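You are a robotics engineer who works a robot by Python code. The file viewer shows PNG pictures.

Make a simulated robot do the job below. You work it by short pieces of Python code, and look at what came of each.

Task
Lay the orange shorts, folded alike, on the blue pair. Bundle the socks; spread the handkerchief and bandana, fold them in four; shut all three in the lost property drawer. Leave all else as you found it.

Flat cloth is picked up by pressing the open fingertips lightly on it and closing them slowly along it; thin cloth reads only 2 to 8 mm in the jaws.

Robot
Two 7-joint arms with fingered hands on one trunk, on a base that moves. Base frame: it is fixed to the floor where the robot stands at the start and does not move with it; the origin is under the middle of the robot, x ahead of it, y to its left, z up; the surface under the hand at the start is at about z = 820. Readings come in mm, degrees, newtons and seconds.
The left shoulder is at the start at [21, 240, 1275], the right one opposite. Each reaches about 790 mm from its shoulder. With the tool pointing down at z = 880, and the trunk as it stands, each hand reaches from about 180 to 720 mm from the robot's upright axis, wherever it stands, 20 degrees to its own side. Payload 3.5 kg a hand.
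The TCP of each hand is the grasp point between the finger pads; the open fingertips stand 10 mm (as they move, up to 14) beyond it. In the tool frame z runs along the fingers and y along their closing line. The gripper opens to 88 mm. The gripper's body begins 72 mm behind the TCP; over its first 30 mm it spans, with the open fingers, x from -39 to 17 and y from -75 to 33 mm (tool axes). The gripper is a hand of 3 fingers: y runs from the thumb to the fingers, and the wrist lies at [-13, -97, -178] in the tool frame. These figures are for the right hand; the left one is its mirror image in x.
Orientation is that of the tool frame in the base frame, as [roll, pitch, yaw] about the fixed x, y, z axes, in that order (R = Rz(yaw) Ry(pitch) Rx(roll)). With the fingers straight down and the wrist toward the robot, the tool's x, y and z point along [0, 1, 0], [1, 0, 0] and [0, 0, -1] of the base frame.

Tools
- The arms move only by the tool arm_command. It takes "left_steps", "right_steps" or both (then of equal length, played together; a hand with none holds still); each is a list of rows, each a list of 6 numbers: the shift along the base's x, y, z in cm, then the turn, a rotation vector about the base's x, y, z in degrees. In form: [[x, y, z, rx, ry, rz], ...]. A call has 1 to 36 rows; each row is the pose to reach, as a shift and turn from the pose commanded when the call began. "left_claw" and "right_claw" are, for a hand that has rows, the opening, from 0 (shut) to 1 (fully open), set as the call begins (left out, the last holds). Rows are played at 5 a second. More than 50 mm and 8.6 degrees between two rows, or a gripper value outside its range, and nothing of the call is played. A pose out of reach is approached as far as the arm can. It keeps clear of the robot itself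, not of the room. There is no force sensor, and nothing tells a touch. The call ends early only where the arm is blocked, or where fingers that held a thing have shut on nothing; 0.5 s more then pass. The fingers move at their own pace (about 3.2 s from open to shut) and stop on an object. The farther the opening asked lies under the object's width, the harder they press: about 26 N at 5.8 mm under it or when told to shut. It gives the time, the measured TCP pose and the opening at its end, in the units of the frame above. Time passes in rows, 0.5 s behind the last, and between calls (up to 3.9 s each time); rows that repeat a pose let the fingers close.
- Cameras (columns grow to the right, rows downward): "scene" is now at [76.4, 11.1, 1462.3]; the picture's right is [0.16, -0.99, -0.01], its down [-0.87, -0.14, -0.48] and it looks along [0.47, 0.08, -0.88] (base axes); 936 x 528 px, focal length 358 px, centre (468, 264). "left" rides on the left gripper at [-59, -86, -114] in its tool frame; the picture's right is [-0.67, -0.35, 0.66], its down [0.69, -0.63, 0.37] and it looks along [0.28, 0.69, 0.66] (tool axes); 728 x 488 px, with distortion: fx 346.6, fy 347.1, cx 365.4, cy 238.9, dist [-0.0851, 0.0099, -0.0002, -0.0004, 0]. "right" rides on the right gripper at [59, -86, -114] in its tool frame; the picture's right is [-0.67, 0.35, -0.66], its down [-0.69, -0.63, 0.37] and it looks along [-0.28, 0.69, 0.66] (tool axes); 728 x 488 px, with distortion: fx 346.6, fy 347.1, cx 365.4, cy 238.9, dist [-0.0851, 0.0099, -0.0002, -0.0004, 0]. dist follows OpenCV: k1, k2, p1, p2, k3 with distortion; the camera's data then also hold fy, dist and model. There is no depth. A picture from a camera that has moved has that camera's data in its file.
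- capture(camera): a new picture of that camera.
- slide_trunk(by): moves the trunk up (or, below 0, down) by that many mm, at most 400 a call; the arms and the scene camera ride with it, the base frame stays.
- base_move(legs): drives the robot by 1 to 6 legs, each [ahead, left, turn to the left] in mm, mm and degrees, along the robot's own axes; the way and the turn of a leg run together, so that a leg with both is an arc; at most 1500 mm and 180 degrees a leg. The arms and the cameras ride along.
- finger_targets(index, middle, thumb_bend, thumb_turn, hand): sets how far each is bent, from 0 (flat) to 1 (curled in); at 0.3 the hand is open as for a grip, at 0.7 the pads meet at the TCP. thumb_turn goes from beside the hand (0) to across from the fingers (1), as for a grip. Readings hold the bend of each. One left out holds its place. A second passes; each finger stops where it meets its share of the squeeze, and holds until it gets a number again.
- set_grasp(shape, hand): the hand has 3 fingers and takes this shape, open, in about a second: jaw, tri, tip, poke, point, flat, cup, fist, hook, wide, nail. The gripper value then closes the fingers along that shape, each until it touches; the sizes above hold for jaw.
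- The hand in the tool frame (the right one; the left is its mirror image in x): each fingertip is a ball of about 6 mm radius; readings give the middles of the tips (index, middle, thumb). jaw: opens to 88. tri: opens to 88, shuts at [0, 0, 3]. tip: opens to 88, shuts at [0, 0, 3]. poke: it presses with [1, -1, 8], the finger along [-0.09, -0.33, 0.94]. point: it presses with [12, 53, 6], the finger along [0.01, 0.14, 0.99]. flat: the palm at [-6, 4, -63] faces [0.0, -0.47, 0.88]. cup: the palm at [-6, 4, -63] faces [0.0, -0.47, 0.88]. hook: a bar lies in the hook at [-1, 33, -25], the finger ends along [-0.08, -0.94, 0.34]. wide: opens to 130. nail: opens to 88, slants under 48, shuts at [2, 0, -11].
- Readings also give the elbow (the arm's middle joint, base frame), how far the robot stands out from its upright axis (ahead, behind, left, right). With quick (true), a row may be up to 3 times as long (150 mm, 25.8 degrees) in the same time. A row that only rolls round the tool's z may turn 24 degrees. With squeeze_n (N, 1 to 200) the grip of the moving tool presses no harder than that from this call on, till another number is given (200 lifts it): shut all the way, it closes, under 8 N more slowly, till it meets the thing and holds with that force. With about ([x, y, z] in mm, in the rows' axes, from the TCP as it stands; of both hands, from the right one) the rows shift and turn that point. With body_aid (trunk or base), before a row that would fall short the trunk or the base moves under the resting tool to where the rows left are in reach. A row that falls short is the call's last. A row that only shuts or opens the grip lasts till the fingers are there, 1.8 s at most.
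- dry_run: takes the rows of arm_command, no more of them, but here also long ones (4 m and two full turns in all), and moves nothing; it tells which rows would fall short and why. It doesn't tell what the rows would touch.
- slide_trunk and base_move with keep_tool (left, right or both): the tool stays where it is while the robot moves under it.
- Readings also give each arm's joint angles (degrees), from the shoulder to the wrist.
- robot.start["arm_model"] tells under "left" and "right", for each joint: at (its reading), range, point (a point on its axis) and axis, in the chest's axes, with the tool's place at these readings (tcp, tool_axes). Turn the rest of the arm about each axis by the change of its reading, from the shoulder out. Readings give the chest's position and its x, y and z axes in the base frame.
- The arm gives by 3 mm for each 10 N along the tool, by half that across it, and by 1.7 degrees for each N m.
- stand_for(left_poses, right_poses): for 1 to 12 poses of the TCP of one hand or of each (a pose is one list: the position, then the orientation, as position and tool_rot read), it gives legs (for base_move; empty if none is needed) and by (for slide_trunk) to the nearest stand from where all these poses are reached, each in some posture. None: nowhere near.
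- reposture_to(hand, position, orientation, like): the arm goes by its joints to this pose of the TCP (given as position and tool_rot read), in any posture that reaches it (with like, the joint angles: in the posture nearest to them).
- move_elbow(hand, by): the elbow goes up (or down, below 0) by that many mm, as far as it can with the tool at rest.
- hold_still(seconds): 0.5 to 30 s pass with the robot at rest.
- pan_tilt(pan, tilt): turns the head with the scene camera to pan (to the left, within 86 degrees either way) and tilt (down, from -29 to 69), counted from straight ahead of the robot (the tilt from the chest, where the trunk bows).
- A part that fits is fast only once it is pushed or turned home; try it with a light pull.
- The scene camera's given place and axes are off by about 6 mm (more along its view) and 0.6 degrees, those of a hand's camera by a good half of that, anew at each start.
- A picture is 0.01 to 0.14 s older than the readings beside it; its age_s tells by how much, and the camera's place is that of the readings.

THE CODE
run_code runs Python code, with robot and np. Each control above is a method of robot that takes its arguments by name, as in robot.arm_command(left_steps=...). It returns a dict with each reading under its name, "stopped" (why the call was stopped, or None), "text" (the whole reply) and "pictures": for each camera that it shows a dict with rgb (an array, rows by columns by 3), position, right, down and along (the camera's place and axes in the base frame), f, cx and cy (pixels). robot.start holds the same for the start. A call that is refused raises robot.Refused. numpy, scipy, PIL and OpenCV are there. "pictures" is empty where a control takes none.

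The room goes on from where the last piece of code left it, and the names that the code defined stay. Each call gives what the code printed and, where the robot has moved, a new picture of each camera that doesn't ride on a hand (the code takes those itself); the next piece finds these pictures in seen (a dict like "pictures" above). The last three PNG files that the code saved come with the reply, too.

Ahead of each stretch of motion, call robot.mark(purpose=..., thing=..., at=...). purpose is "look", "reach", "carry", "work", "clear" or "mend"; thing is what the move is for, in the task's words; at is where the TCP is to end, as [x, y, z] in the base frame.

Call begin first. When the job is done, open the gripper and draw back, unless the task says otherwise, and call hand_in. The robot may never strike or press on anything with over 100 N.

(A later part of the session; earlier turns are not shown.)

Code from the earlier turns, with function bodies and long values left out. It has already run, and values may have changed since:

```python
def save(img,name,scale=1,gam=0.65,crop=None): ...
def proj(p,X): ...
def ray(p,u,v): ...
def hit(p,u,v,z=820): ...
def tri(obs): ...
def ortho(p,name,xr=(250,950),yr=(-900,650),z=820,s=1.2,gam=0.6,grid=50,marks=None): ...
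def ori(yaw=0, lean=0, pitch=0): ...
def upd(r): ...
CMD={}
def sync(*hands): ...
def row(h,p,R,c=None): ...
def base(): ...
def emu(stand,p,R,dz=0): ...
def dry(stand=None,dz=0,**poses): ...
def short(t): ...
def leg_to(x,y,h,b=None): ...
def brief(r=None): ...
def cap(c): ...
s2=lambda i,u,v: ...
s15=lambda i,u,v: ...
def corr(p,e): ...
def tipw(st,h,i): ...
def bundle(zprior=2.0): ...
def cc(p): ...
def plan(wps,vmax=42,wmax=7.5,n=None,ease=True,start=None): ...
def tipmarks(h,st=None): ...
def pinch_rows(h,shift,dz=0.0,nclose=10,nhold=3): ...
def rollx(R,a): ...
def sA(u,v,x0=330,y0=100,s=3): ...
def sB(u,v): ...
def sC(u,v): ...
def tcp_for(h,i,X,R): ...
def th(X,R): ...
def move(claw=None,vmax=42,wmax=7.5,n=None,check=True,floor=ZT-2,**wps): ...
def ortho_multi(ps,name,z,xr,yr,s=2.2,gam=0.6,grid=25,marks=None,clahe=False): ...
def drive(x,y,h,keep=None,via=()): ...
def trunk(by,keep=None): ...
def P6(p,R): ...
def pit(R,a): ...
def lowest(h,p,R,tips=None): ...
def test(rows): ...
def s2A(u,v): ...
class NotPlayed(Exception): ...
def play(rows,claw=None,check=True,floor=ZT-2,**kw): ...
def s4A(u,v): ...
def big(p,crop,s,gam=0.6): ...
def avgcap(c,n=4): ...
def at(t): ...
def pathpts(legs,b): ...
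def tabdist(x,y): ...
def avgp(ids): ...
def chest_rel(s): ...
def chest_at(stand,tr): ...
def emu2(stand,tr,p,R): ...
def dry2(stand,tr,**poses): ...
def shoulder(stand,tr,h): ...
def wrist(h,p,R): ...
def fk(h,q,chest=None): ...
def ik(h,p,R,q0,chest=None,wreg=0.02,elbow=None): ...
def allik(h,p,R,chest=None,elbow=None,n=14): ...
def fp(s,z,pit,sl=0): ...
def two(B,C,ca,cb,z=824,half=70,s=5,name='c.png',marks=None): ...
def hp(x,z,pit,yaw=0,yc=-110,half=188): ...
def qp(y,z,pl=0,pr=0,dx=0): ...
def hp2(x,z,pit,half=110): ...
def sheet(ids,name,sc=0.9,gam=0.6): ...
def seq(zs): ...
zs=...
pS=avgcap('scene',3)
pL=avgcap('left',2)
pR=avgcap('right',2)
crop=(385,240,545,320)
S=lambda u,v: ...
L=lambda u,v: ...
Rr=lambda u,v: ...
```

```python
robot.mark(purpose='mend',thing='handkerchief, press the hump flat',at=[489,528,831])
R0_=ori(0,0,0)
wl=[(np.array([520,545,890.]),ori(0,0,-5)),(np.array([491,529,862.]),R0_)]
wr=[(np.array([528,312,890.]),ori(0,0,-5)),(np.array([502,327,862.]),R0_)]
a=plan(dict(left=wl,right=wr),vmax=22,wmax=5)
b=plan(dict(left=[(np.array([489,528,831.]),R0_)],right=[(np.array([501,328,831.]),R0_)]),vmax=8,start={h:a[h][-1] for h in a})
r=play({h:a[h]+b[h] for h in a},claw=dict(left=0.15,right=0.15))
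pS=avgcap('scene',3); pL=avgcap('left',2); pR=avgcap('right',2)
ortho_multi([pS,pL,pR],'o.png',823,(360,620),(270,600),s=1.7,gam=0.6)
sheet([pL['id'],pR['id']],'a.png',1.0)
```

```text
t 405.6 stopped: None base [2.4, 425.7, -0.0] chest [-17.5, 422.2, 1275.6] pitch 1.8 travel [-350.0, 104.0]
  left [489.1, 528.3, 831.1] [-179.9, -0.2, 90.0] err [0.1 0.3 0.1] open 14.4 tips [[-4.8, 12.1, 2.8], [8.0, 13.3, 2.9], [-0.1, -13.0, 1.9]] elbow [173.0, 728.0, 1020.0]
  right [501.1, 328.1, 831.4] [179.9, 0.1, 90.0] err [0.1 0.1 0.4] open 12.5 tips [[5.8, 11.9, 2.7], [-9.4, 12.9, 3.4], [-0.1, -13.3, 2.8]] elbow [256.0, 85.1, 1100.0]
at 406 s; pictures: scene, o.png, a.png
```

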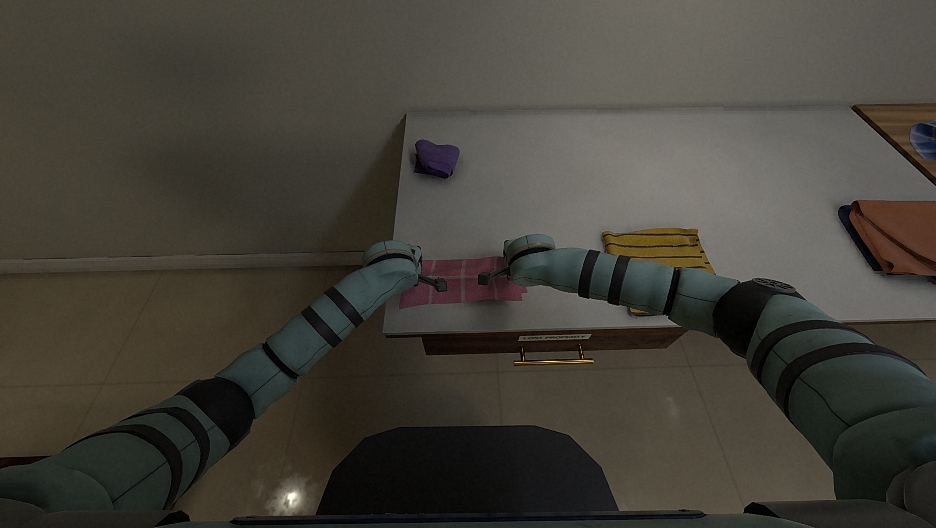

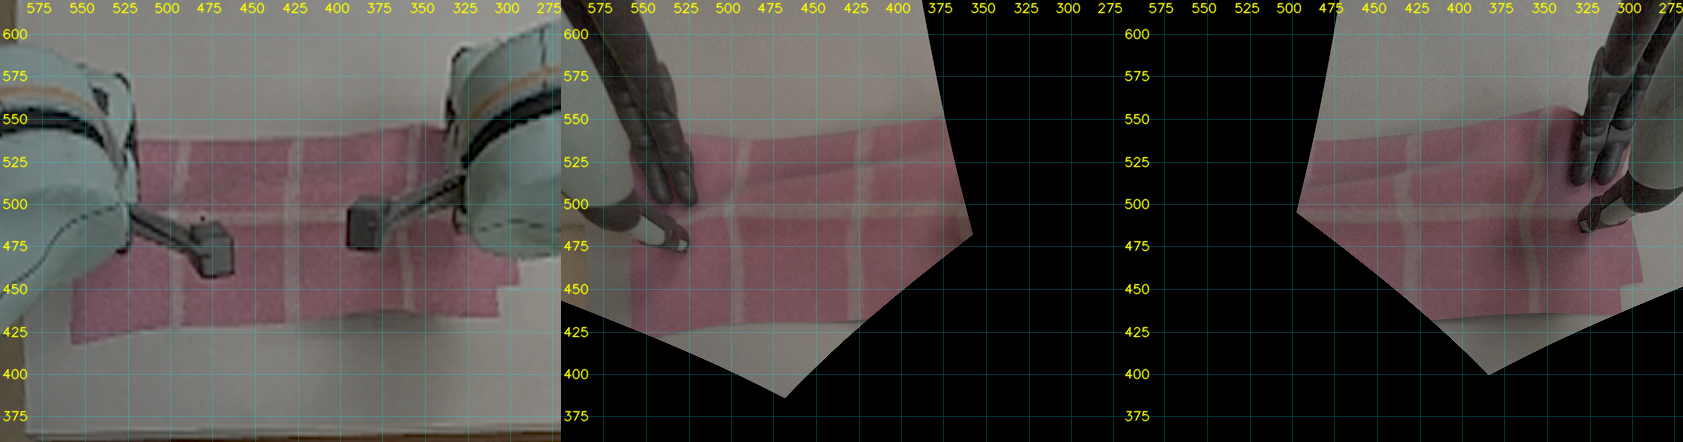

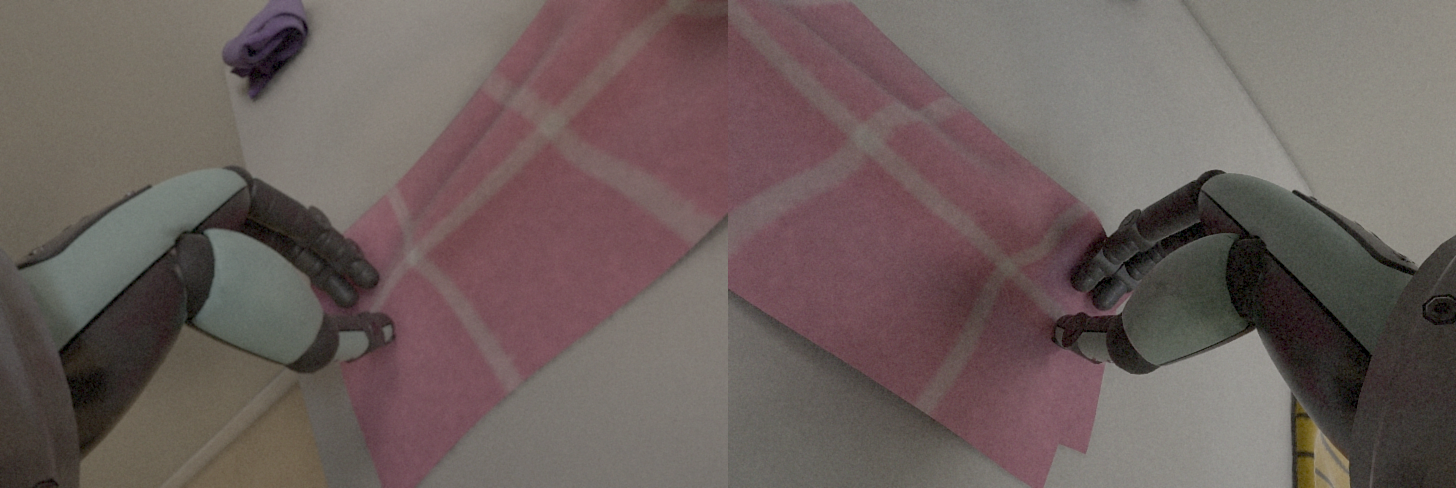

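```python
robot.mark(purpose='mend',thing='handkerchief, free the curled hem over the table edge',at=[388,528,829])
pl0=np.array([489,528,829.2]); pr0=np.array([501,328,829.4])
b=plan(dict(left=[(pl0+[-101,0,0],R0_)],right=[(pr0+[-111,0,0],R0_)]),vmax=14,start=dict(left=(pl0,R0_),right=(pr0,R0_)))
r=play(dict(left=[(pl0,R0_)]+b['left'],right=[(pr0,R0_)]+b['right']),floor=814)
pS=avgcap('scene',3); pL=avgcap('left',2); pR=avgcap('right',2)
ortho_multi([pS,pL,pR],'o.png',823,(270,530),(270,600),s=1.7,gam=0.6)
sheet([pL['id'],pR['id']],'a.png',1.0)
```

```text
t 408.1 stopped: None base [2.4, 425.7, -0.0] chest [-18.7, 422.1, 1275.7] pitch 1.8 travel [-350.0, 104.0]
  left [388.4, 527.3, 831.1] [-179.9, 0.0, 89.9] err [ 0.4 -0.7  1.9] open 13.9 tips [[-4.8, 12.1, 2.8], [8.0, 13.3, 2.9], [-0.5, -13.6, 1.5]] elbow [94.0, 749.0, 995.0]
  right [390.2, 327.9, 831.2] [179.9, 0.0, 90.0] err [ 0.2 -0.1  1.8] open 11.6 tips [[5.8, 11.9, 2.7], [-9.2, 11.8, 3.8], [-0.1, -13.3, 2.8]] elbow [204.0, 48.0, 1069.0]
at 408 s; pictures: scene, o.png, a.png
```

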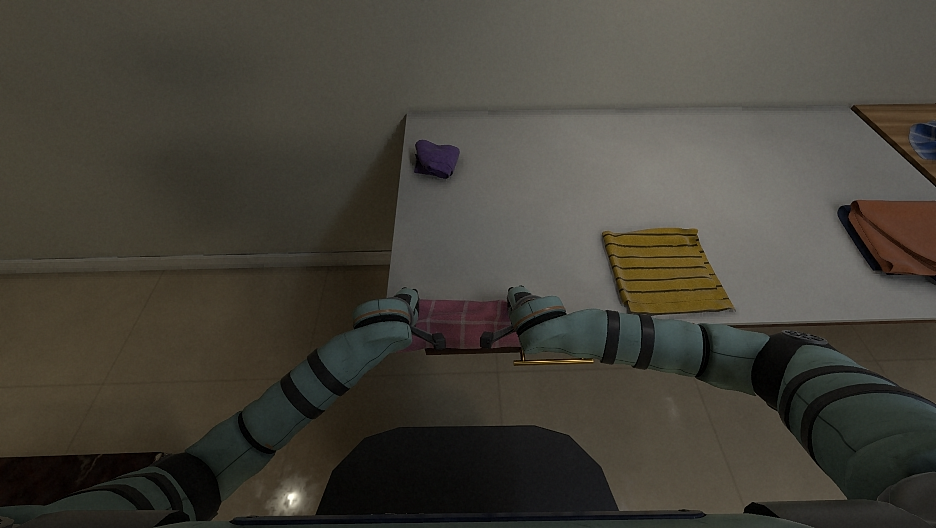

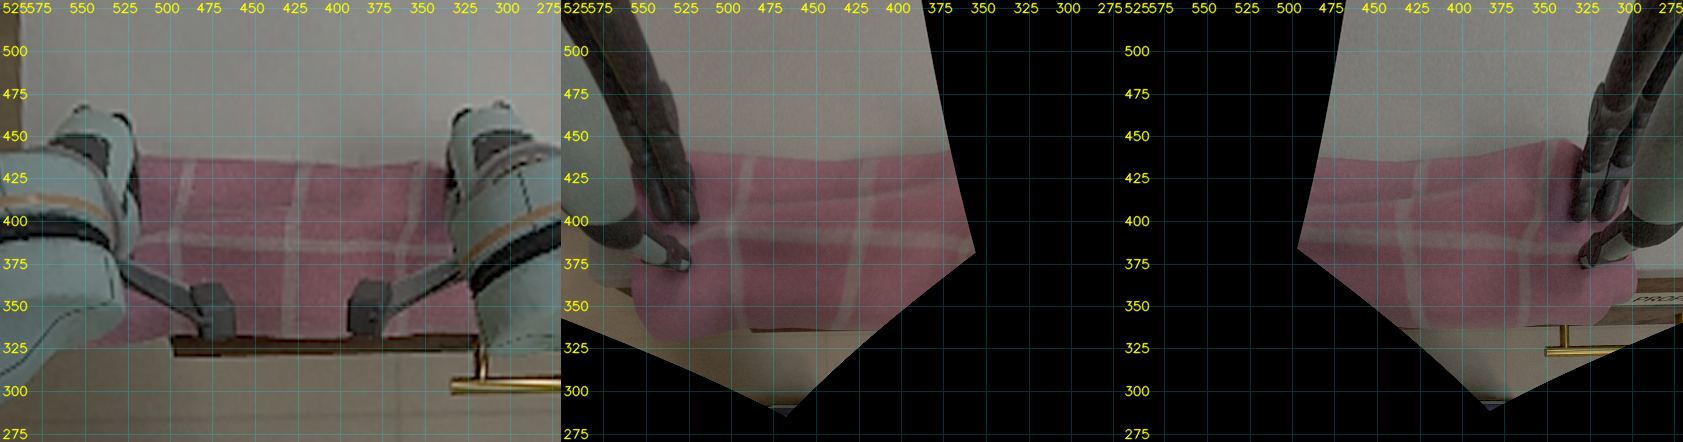

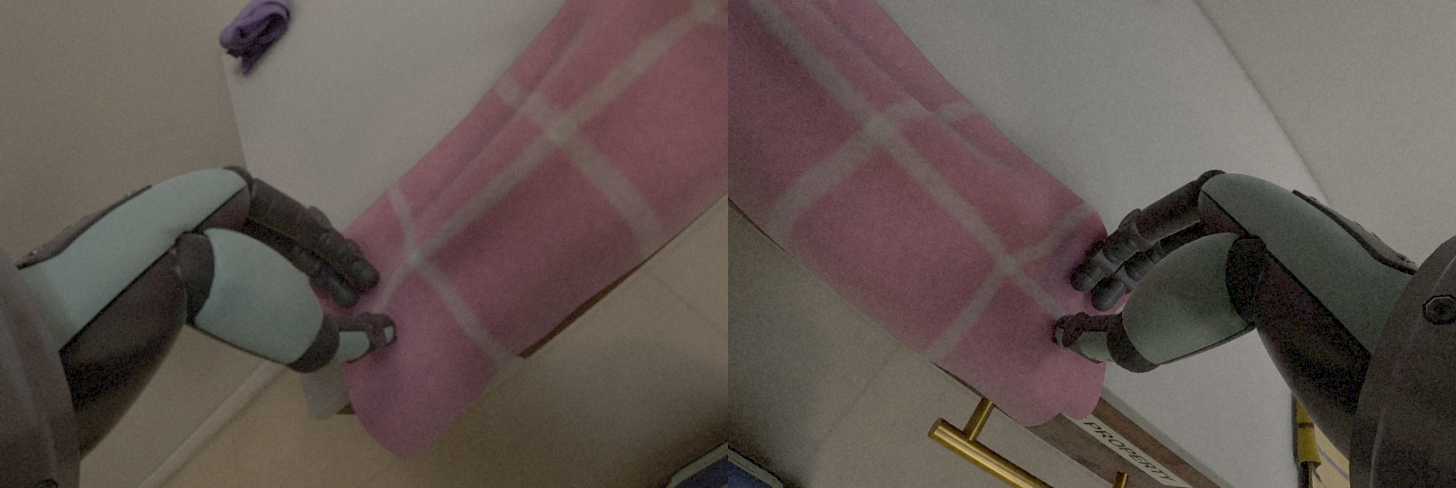

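```python
robot.mark(purpose='mend',thing='handkerchief, comb the hem straight',at=[485,528,829])
r=move(left=[(np.array([485,528,829.2]),R0_)],right=[(np.array([487,328,829.4]),R0_)],vmax=12,floor=814)
pS=avgcap('scene',3); pL=avgcap('left',2); pR=avgcap('right',2)
ortho_multi([pS,pL,pR],'o.png',823,(360,620),(270,600),s=1.7,gam=0.6)
sheet([pL['id'],pR['id']],'a.png',1.0)
```

```text
t 410.8 stopped: None base [2.4, 425.7, -0.0] chest [-19.1, 422.2, 1275.6] pitch 1.8 travel [-350.0, 104.0]
  left [484.0, 527.5, 831.3] [-179.9, 0.0, 90.0] err [-1.  -0.5  2.1] open 12.2 tips [[-6.1, 12.0, 3.0], [8.7, 12.0, 4.4], [-1.0, -12.7, 1.2]] elbow [170.0, 729.0, 1018.0]
  right [486.5, 328.6, 831.0] [179.9, 0.0, 90.0] err [-0.5  0.6  1.6] open 13.4 tips [[4.5, 13.7, 4.3], [-8.4, 14.4, 4.0], [0.7, -13.6, 2.8]] elbow [251.0, 79.0, 1097.0]
at 411 s; pictures: scene, o.png, a.png
```

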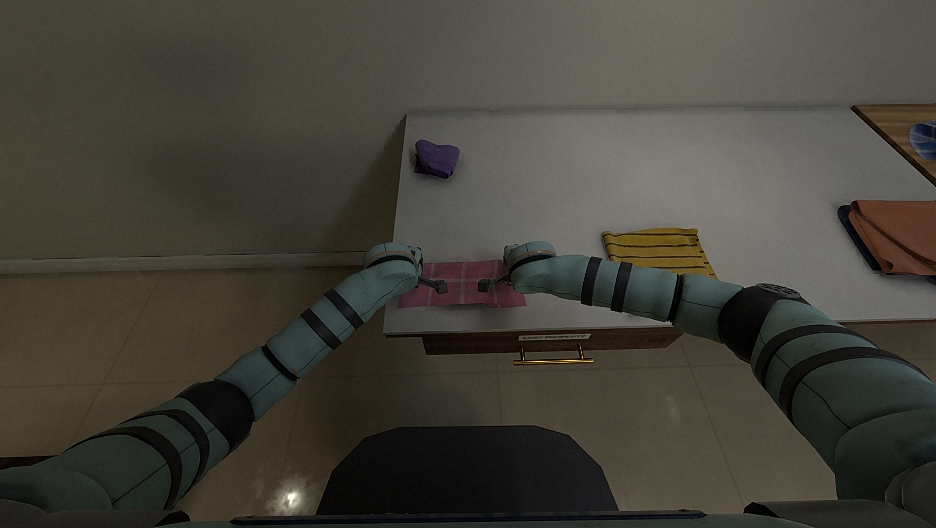

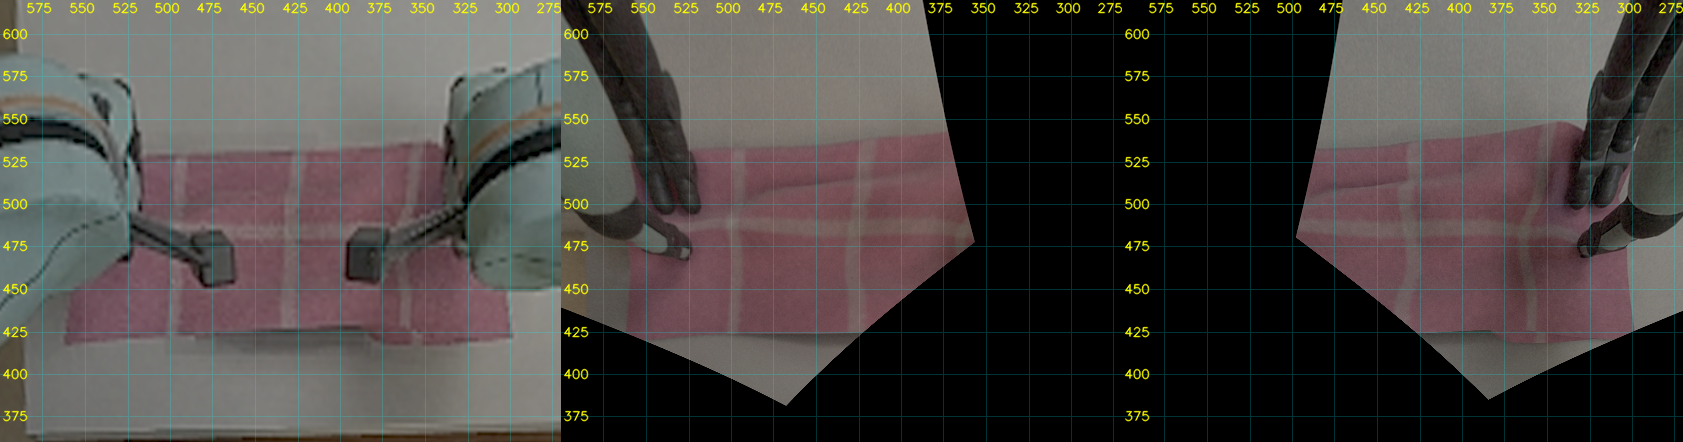

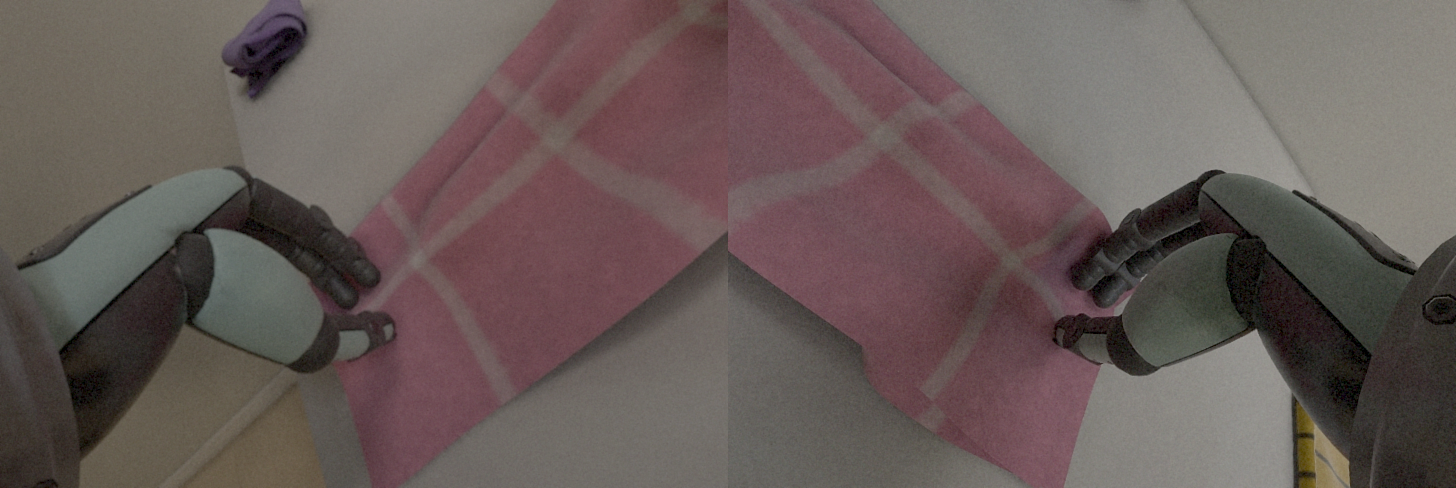

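```python
crop=(385,240,545,320)
save(pS['rgb'],'s.png',9,0.6,crop=crop)
save(pL['rgb'],'l.png',2.4,0.5,crop=(300,0,728,488)); save(pR['rgb'],'r.png',2.4,0.5,crop=(0,0,428,488))
```

```text
at 411 s; pictures: s.png, l.png, r.png
```

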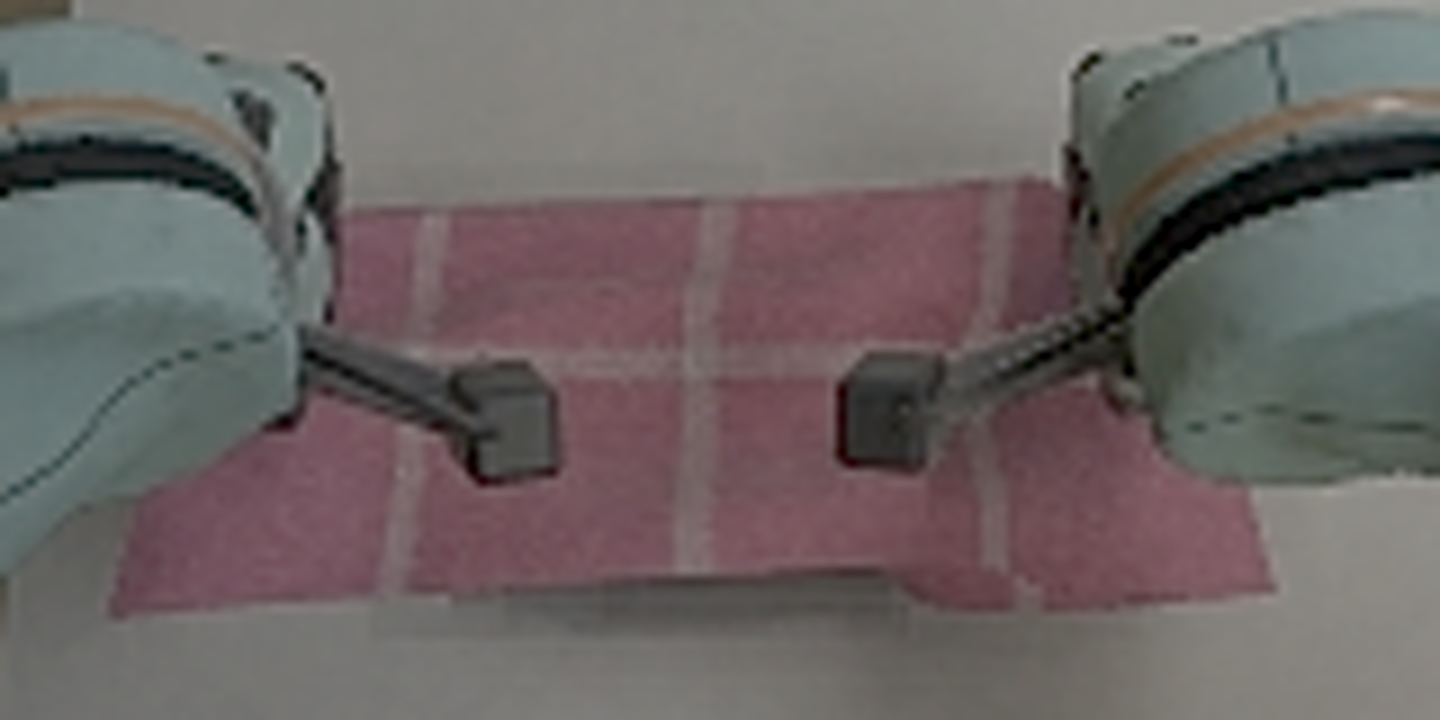

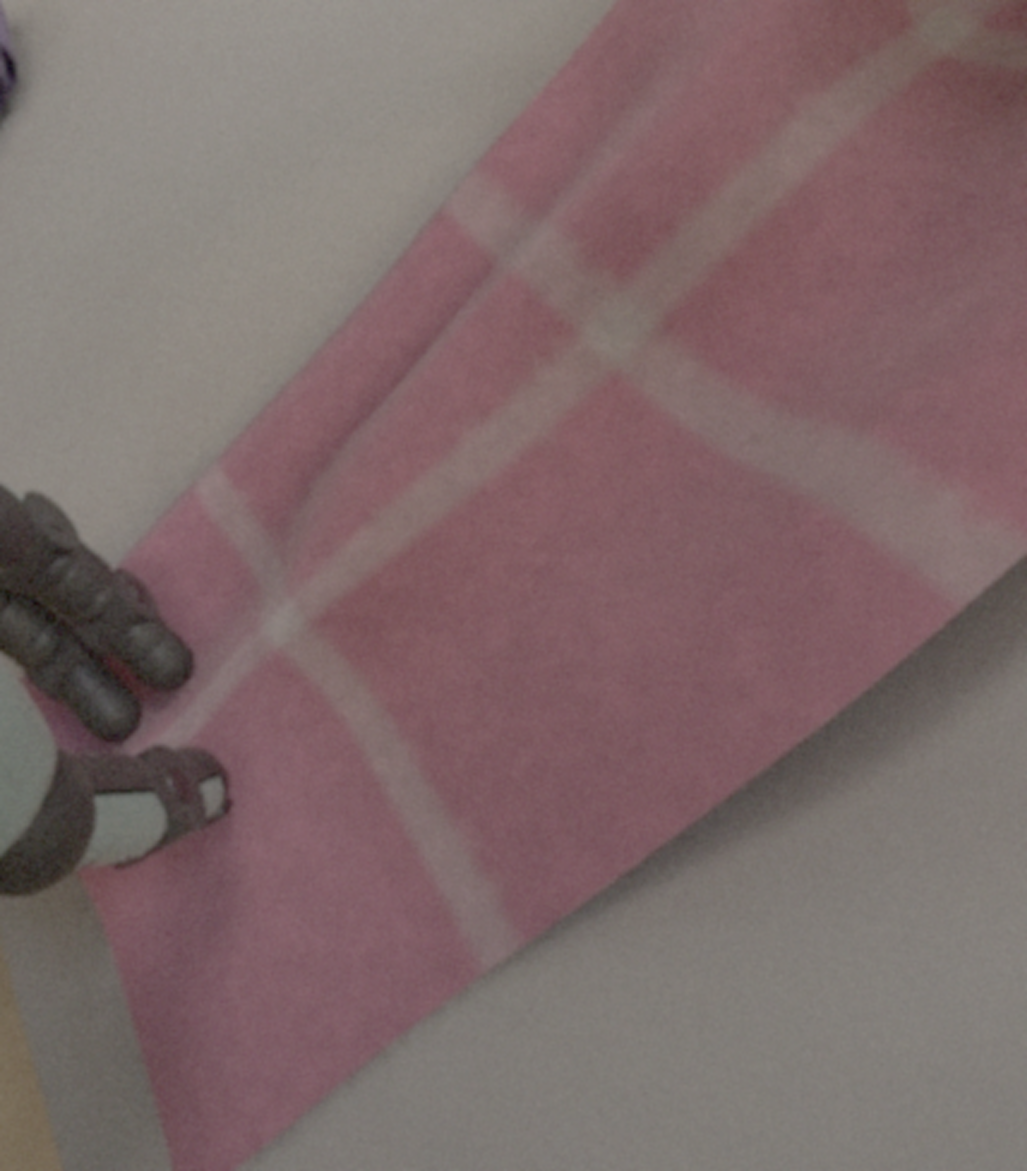

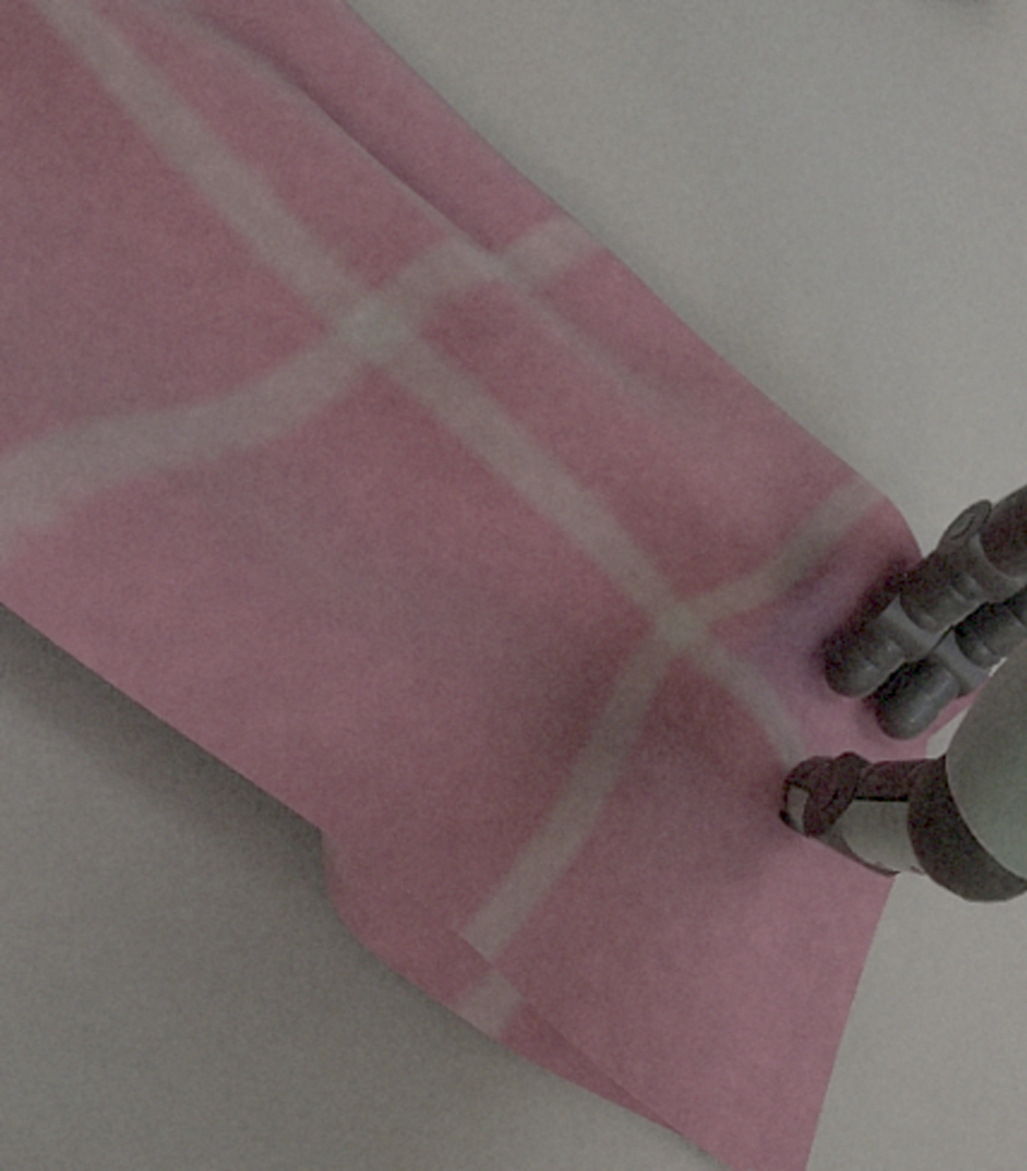

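```python
S=lambda u,v:(cc(pS),385+u/9-0.44,240+v/9-0.44)
L=lambda u,v:(cc(pL),300+u/2.4-0.3,v/2.4-0.3); Rr=lambda u,v:(cc(pR),u/2.4-0.3,v/2.4-0.3)
for nm,o in dict(qM=[L(618,335),Rr(372,330),S(700,363)],crM=[L(458,192),Rr(590,232),S(718,202)],kM=[L(530,250),Rr(480,258)],hemM=[L(995,580),S(692,575)],
  qL=[L(282,628),S(418,353)],hemL=[L(503,955),S(392,597)],qR=[Rr(680,628),L(945,25)],hemR=[Rr(478,940),S(995,570)],botR=[Rr(478,1025),S(1030,606)],crR=[Rr(875,488),S(1003,183)]).items():
    X,res=tri(o); print(nm,np.round(X),np.round(np.abs(res).max(),1))
```

```text
qM [481. 429. 828.] 0.7
crM [524. 424. 834.] 2.8
kM [499. 428. 836.] 0.3
hemM [422. 431. 833.] 1.3
qL [474. 494. 842.] 2.0
hemL [425. 500. 819.] 2.1
qR [484. 364. 823.] 0.9
hemR [426. 362. 828.] 2.3
botR [419. 354. 823.] 1.4
crR [517. 357. 849.] 1.1
at 411 s; pictures: none, as the robot has not moved
```

```python
ortho_multi([pS,pL],'o.png',821,(360,620),(520,640),s=4,gam=0.6,grid=10)
def fold2(x=483,p0=78):
    return [(np.array([x,y,z],float),ori(-90,0,p)) for y,z,p in [(640,880,45),(640,835,p0-5),(602,823,p0),(580,860,62),(540,905,35),(492,929,5),(440,905,-20),(400,870,-33),(375,845,-40)]]
for st,tr in [((2.4,425.7,0),0),((2.4,425.7,0),-120),((2.4,425.7,0),-200),((100,425.7,0),-120),((100,425.7,0),-200),((160,480,0),-200),((160,425,0),-120)]:
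    P=fold2()
    print(st,tr,[int(np.linalg.norm(wrist('left',p,R)-shoulder(st,tr,'left'))) for p,R in P],dry2(st,tr,left=P))
```

```text
(2.4, 425.7, 0) 0 [604, 695, 707, 640, 551, 508, 538, 586, 621] left hand would fall short: row 2, 3, 4, 5, 9 (row 2: the arm is stretched; short by 45.0 mm and 32.0 degrees; the last pose is in reach with the trunk moved by -150.0 mm
(2.4, 425.7, 0) -120 [508, 583, 590, 532, 461, 439, 476, 521, 554] every row is in reach
(2.4, 425.7, 0) -200 [456, 514, 518, 468, 415, 413, 453, 494, 524] every row is in reach
(100, 425.7, 0) -120 [429, 515, 523, 456, 371, 344, 390, 443, 481] left hand would fall short: row 9 (row 9: the arm would meet the other arm; short by 32.0 mm and 6.0 degrees; the last pose is in reach with the trunk moved by -50.0 mm
(100, 425.7, 0) -200 [372, 441, 445, 386, 320, 317, 368, 418, 453] every row is in reach
(160, 480, 0) -200 [299, 382, 392, 325, 257, 277, 356, 418, 459] every row is in reach
(160, 425, 0) -120 [384, 478, 487, 414, 318, 285, 339, 399, 441] every row is in reach
at 411 s; pictures: scene, o.png
```

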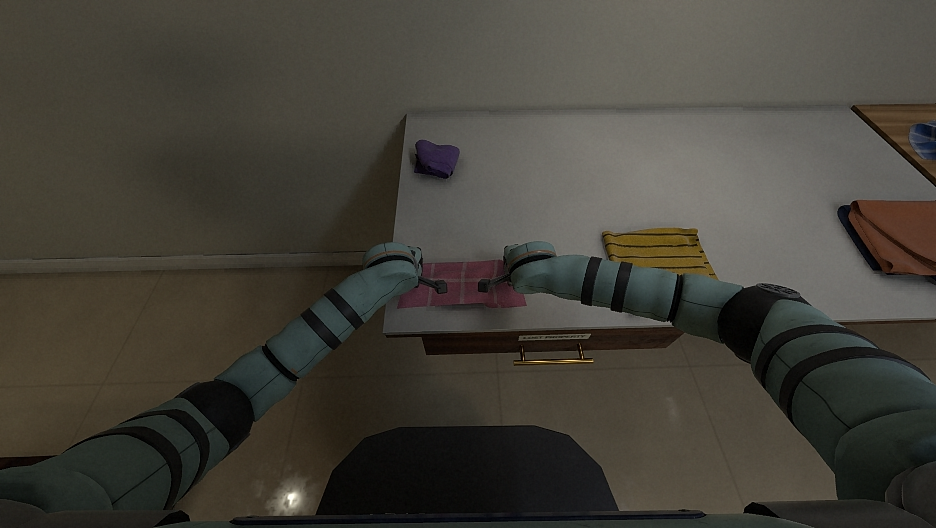

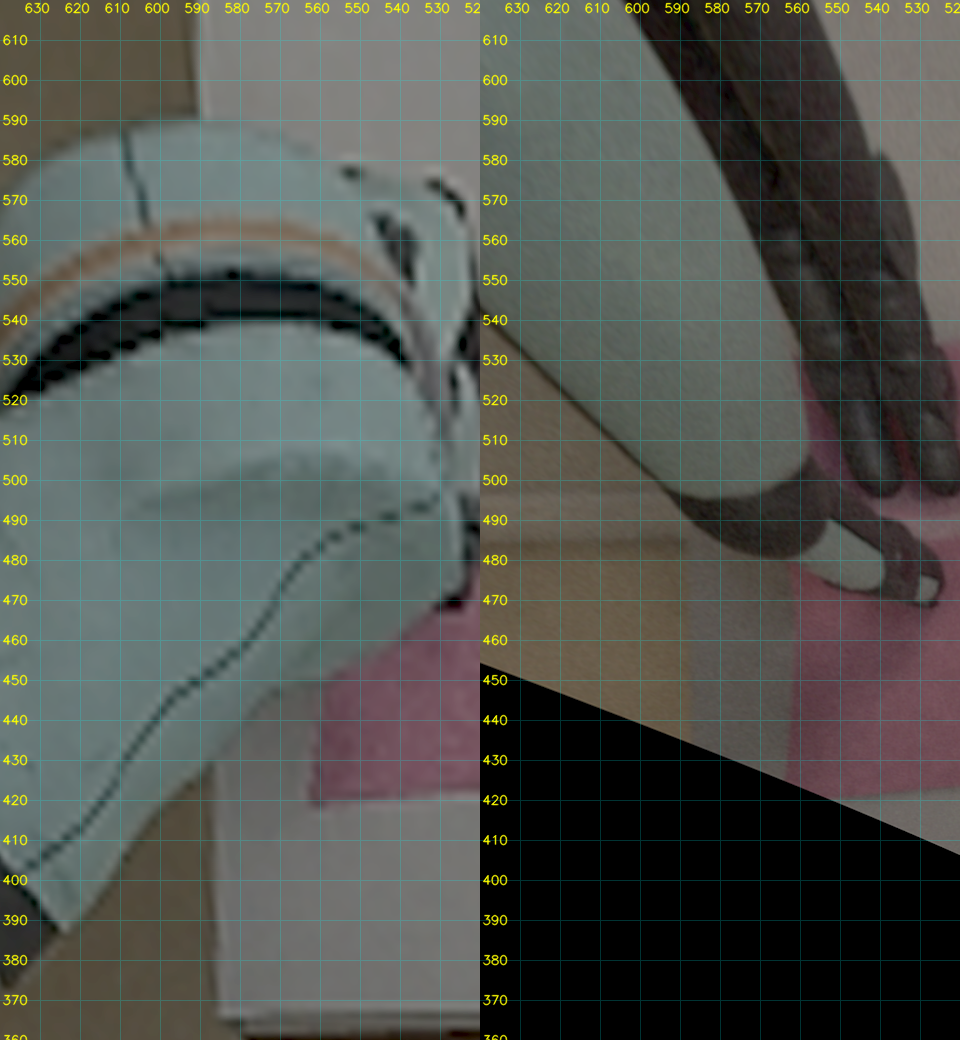

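```python
robot.mark(purpose='work',thing='handkerchief, smooth the crease and slide its end over the table edge',at=[512,584,830])
N=12; rows=dict(left=[],right=[])
for i in range(1,N+1):
    d=min(80,25+5.3*i); pit=np.interp(d,[25,50,80],[7.6,4.9,3.4])*min(1,i/1.5)
    u=i/N; sy=57*(3*u*u-2*u**3)
    z=825.6+d/2*np.sin(np.radians(pit))+2
    rows['left'].append((np.array([472+d/2,528+sy*0.98,z-0.3]),ori(0,0,pit)))
    rows['right'].append((np.array([474+d/2,328+sy,z+0.2]),ori(0,0,pit)))
r=play(rows,claw=dict(left=0.77,right=0.77),floor=814)
pS=avgcap('scene',3); pL=avgcap('left',2); pR=avgcap('right',2)
ortho_multi([pS,pL,pR],'o.png',823,(360,620),(320,650),s=1.7,gam=0.6)
sheet([pL['id'],pR['id']],'a.png',1.0)
```

```text
t 413.9 stopped: None base [2.4, 425.7, -0.0] chest [-19.1, 422.1, 1275.9] pitch 1.8 travel [-350.0, 104.0]
  left [510.9, 582.7, 832.0] [177.0, 0.2, 89.9] err [-1.1 -1.2  2.3] open 62.2 tips [[-4.7, 40.6, 3.3], [9.5, 38.9, 2.6], [0.2, -36.6, 2.1]] elbow [174.0, 766.0, 1034.0]
  right [512.6, 385.2, 831.6] [176.9, 0.0, 90.0] err [-1.4  0.2  1.4] open 61.9 tips [[5.5, 40.0, 2.7], [-8.9, 40.2, 2.4], [1.4, -37.3, 2.1]] elbow [266.0, 137.0, 1092.0]
at 414 s; pictures: scene, o.png, a.png
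```

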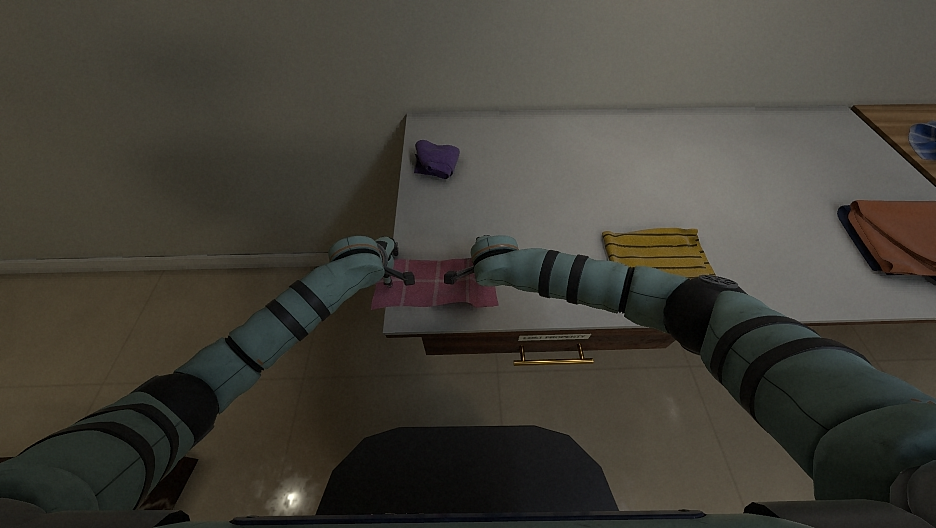

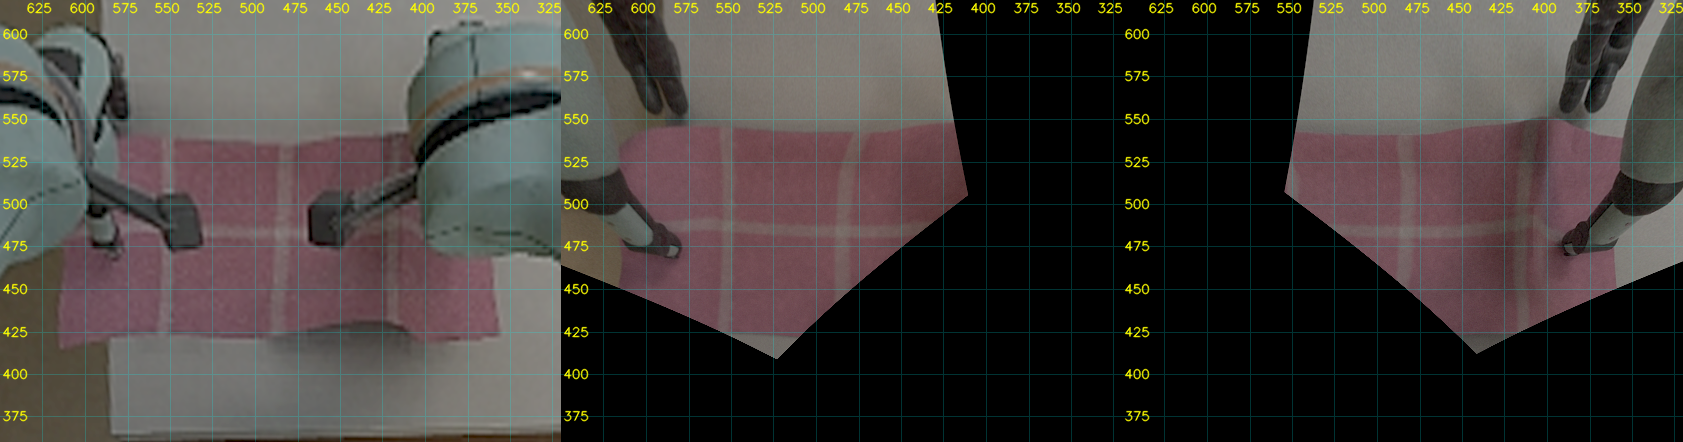

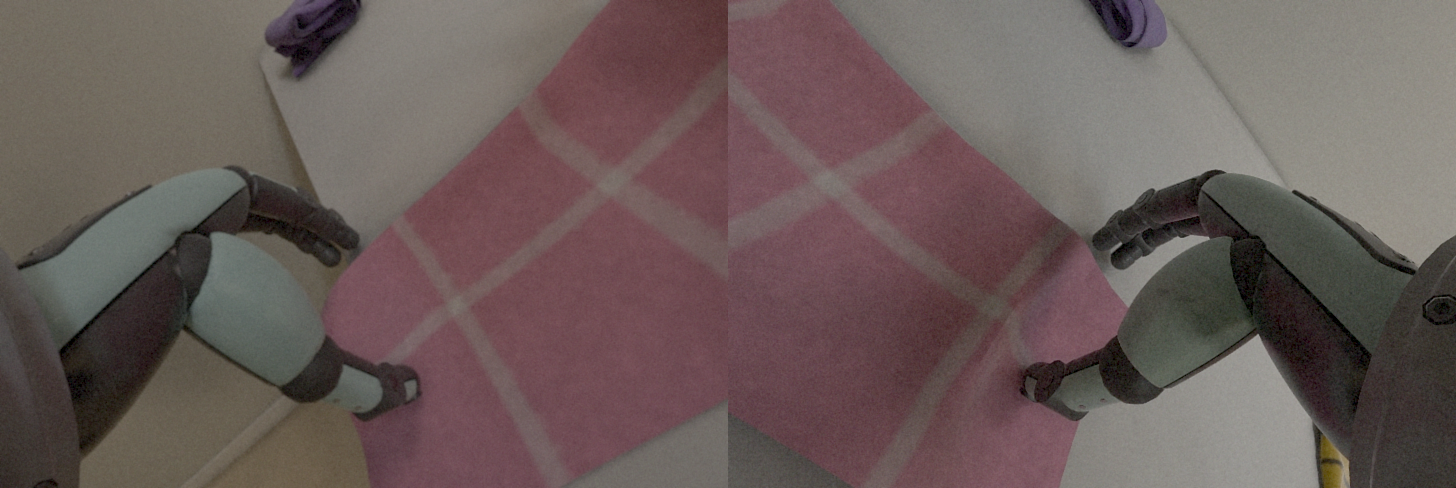

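```python
robot.mark(purpose='reach',thing='handkerchief, overhanging left end',at=[481,601,823])
pl,Rl=CMD['left']; pr,Rr_=CMD['right']
first=dict(left=[(pl,Rl),(pl+[0,0,8],Rl)],right=[(pr+[0,-7,0],Rr_),(pr+[0,-9,8],Rr_)])
wl=[(pl+[-3,8,40],ori(-12,0,5)),(np.array([490,630,905.]),ori(-55,0,15)),(np.array([481,655,915.]),ori(-90,0,28))]
wr=[(pr+[-2,-25,45],ori(0,0,5)),(np.array([490,250,945.]),ori(0,0,10)),(np.array([475,170,965.]),ori(0,0,12))]
a=plan(dict(left=wl,right=wr),vmax=35,wmax=7.8,start={h:first[h][-1] for h in first})
r=play({h:first[h]+a[h] for h in a},floor=814)
r=trunk(-200,keep='both')
pS=avgcap('scene',3); pL=avgcap('left',2); pR=avgcap('right',2)
ortho_multi([pS,pL,pR],'o.png',823,(360,620),(320,650),s=1.7,gam=0.6)
sheet([pL['id'],pR['id']],'a.png',1.0)
```

```text
t 417.6 stopped: None base [2.4, 425.7, -0.0] chest [-16.9, 422.3, 1276.2] pitch 1.9 travel [-350.0, 104.0]
  left [481.2, 654.6, 914.9] [151.9, -0.1, -0.2] err [ 0.2 -0.4 -0.1] open 66.6 tips [[-4.7, 40.6, 3.3], [9.5, 38.9, 2.6], [0.9, -40.2, 1.9]] elbow [217.0, 832.0, 1111.0]
  right [475.4, 170.1, 964.1] [167.8, -0.1, 90.2] err [ 0.4  0.1 -0.9] open 66.1 tips [[5.5, 40.0, 2.7], [-8.9, 40.2, 2.4], [0.0, -40.7, 1.5]] elbow [177.0, -68.0, 1192.0]
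t 421.2 stopped: None base [2.4, 425.7, -0.0] chest [47.0, 422.5, 1068.2] pitch 14.1 travel [-150.0, 304.0]
  left [480.7, 654.9, 915.5] [152.0, -0.1, -0.1] err [0. 0. 0.] open 66.6 tips [[-4.7, 40.6, 3.3], [9.5, 38.9, 2.6], [0.9, -40.2, 1.9]] elbow [225.0, 926.0, 989.0]
  right [474.6, 170.6, 965.9] [167.7, 0.0, 90.2] err [0. 0. 0.] open 66.1 tips [[5.5, 40.0, 2.7], [-8.9, 40.2, 2.4], [0.0, -40.7, 1.5]] elbow [202.0, -95.0, 1121.0]
at 421 s; pictures: scene, o.png, a.png
```

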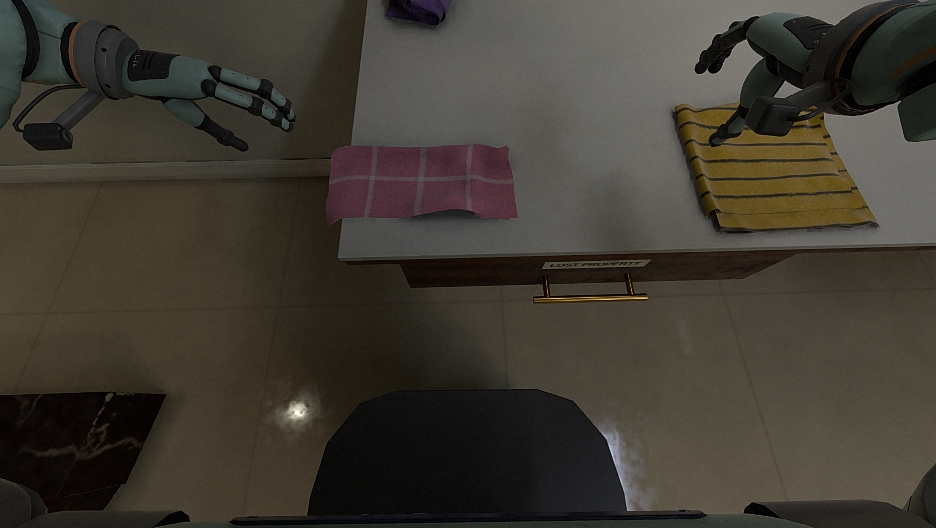

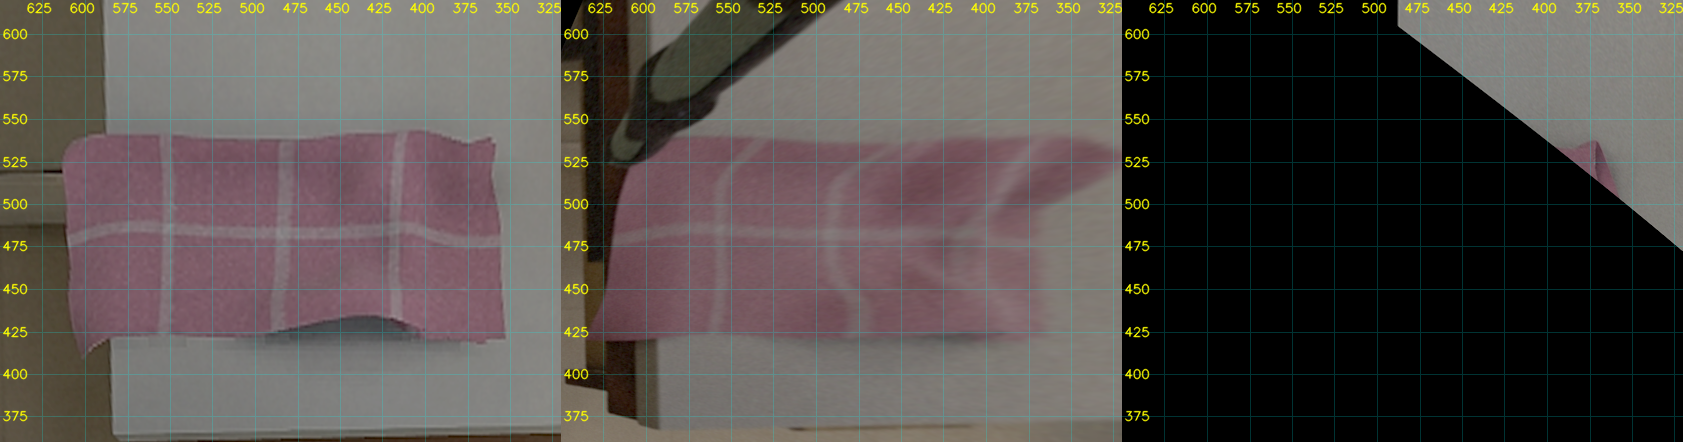

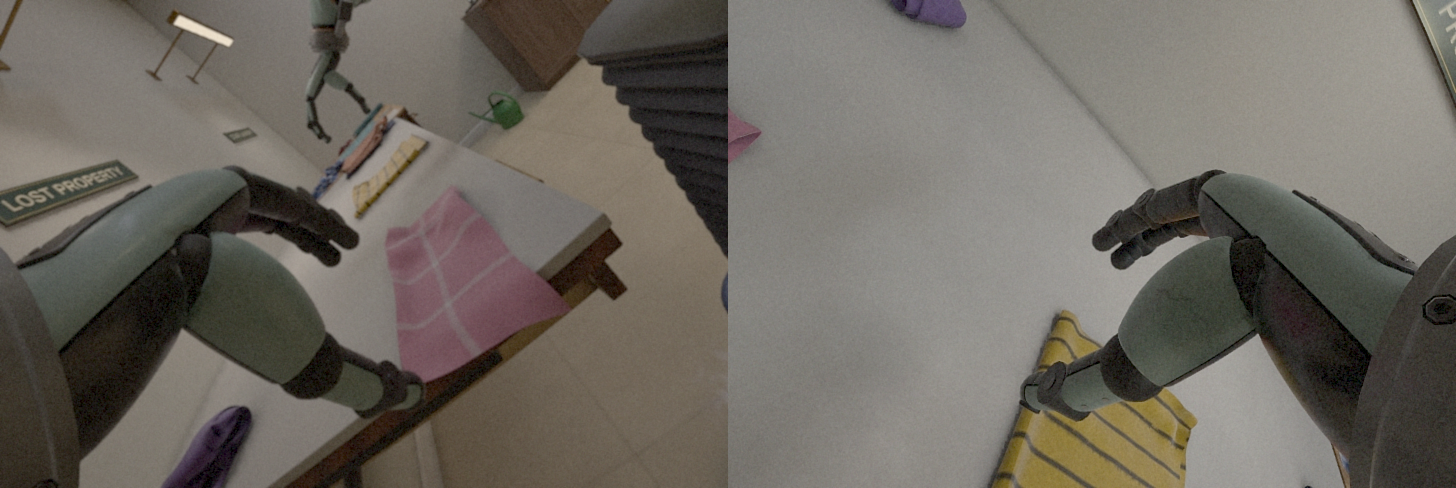

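```python
save(pS['rgb'],'s.png',6,0.6,crop=(305,125,545,245))
save(pL['rgb'],'l.png',4.5,0.5,crop=(360,170,640,420))
```

```text
at 421 s; pictures: s.png, l.png
```

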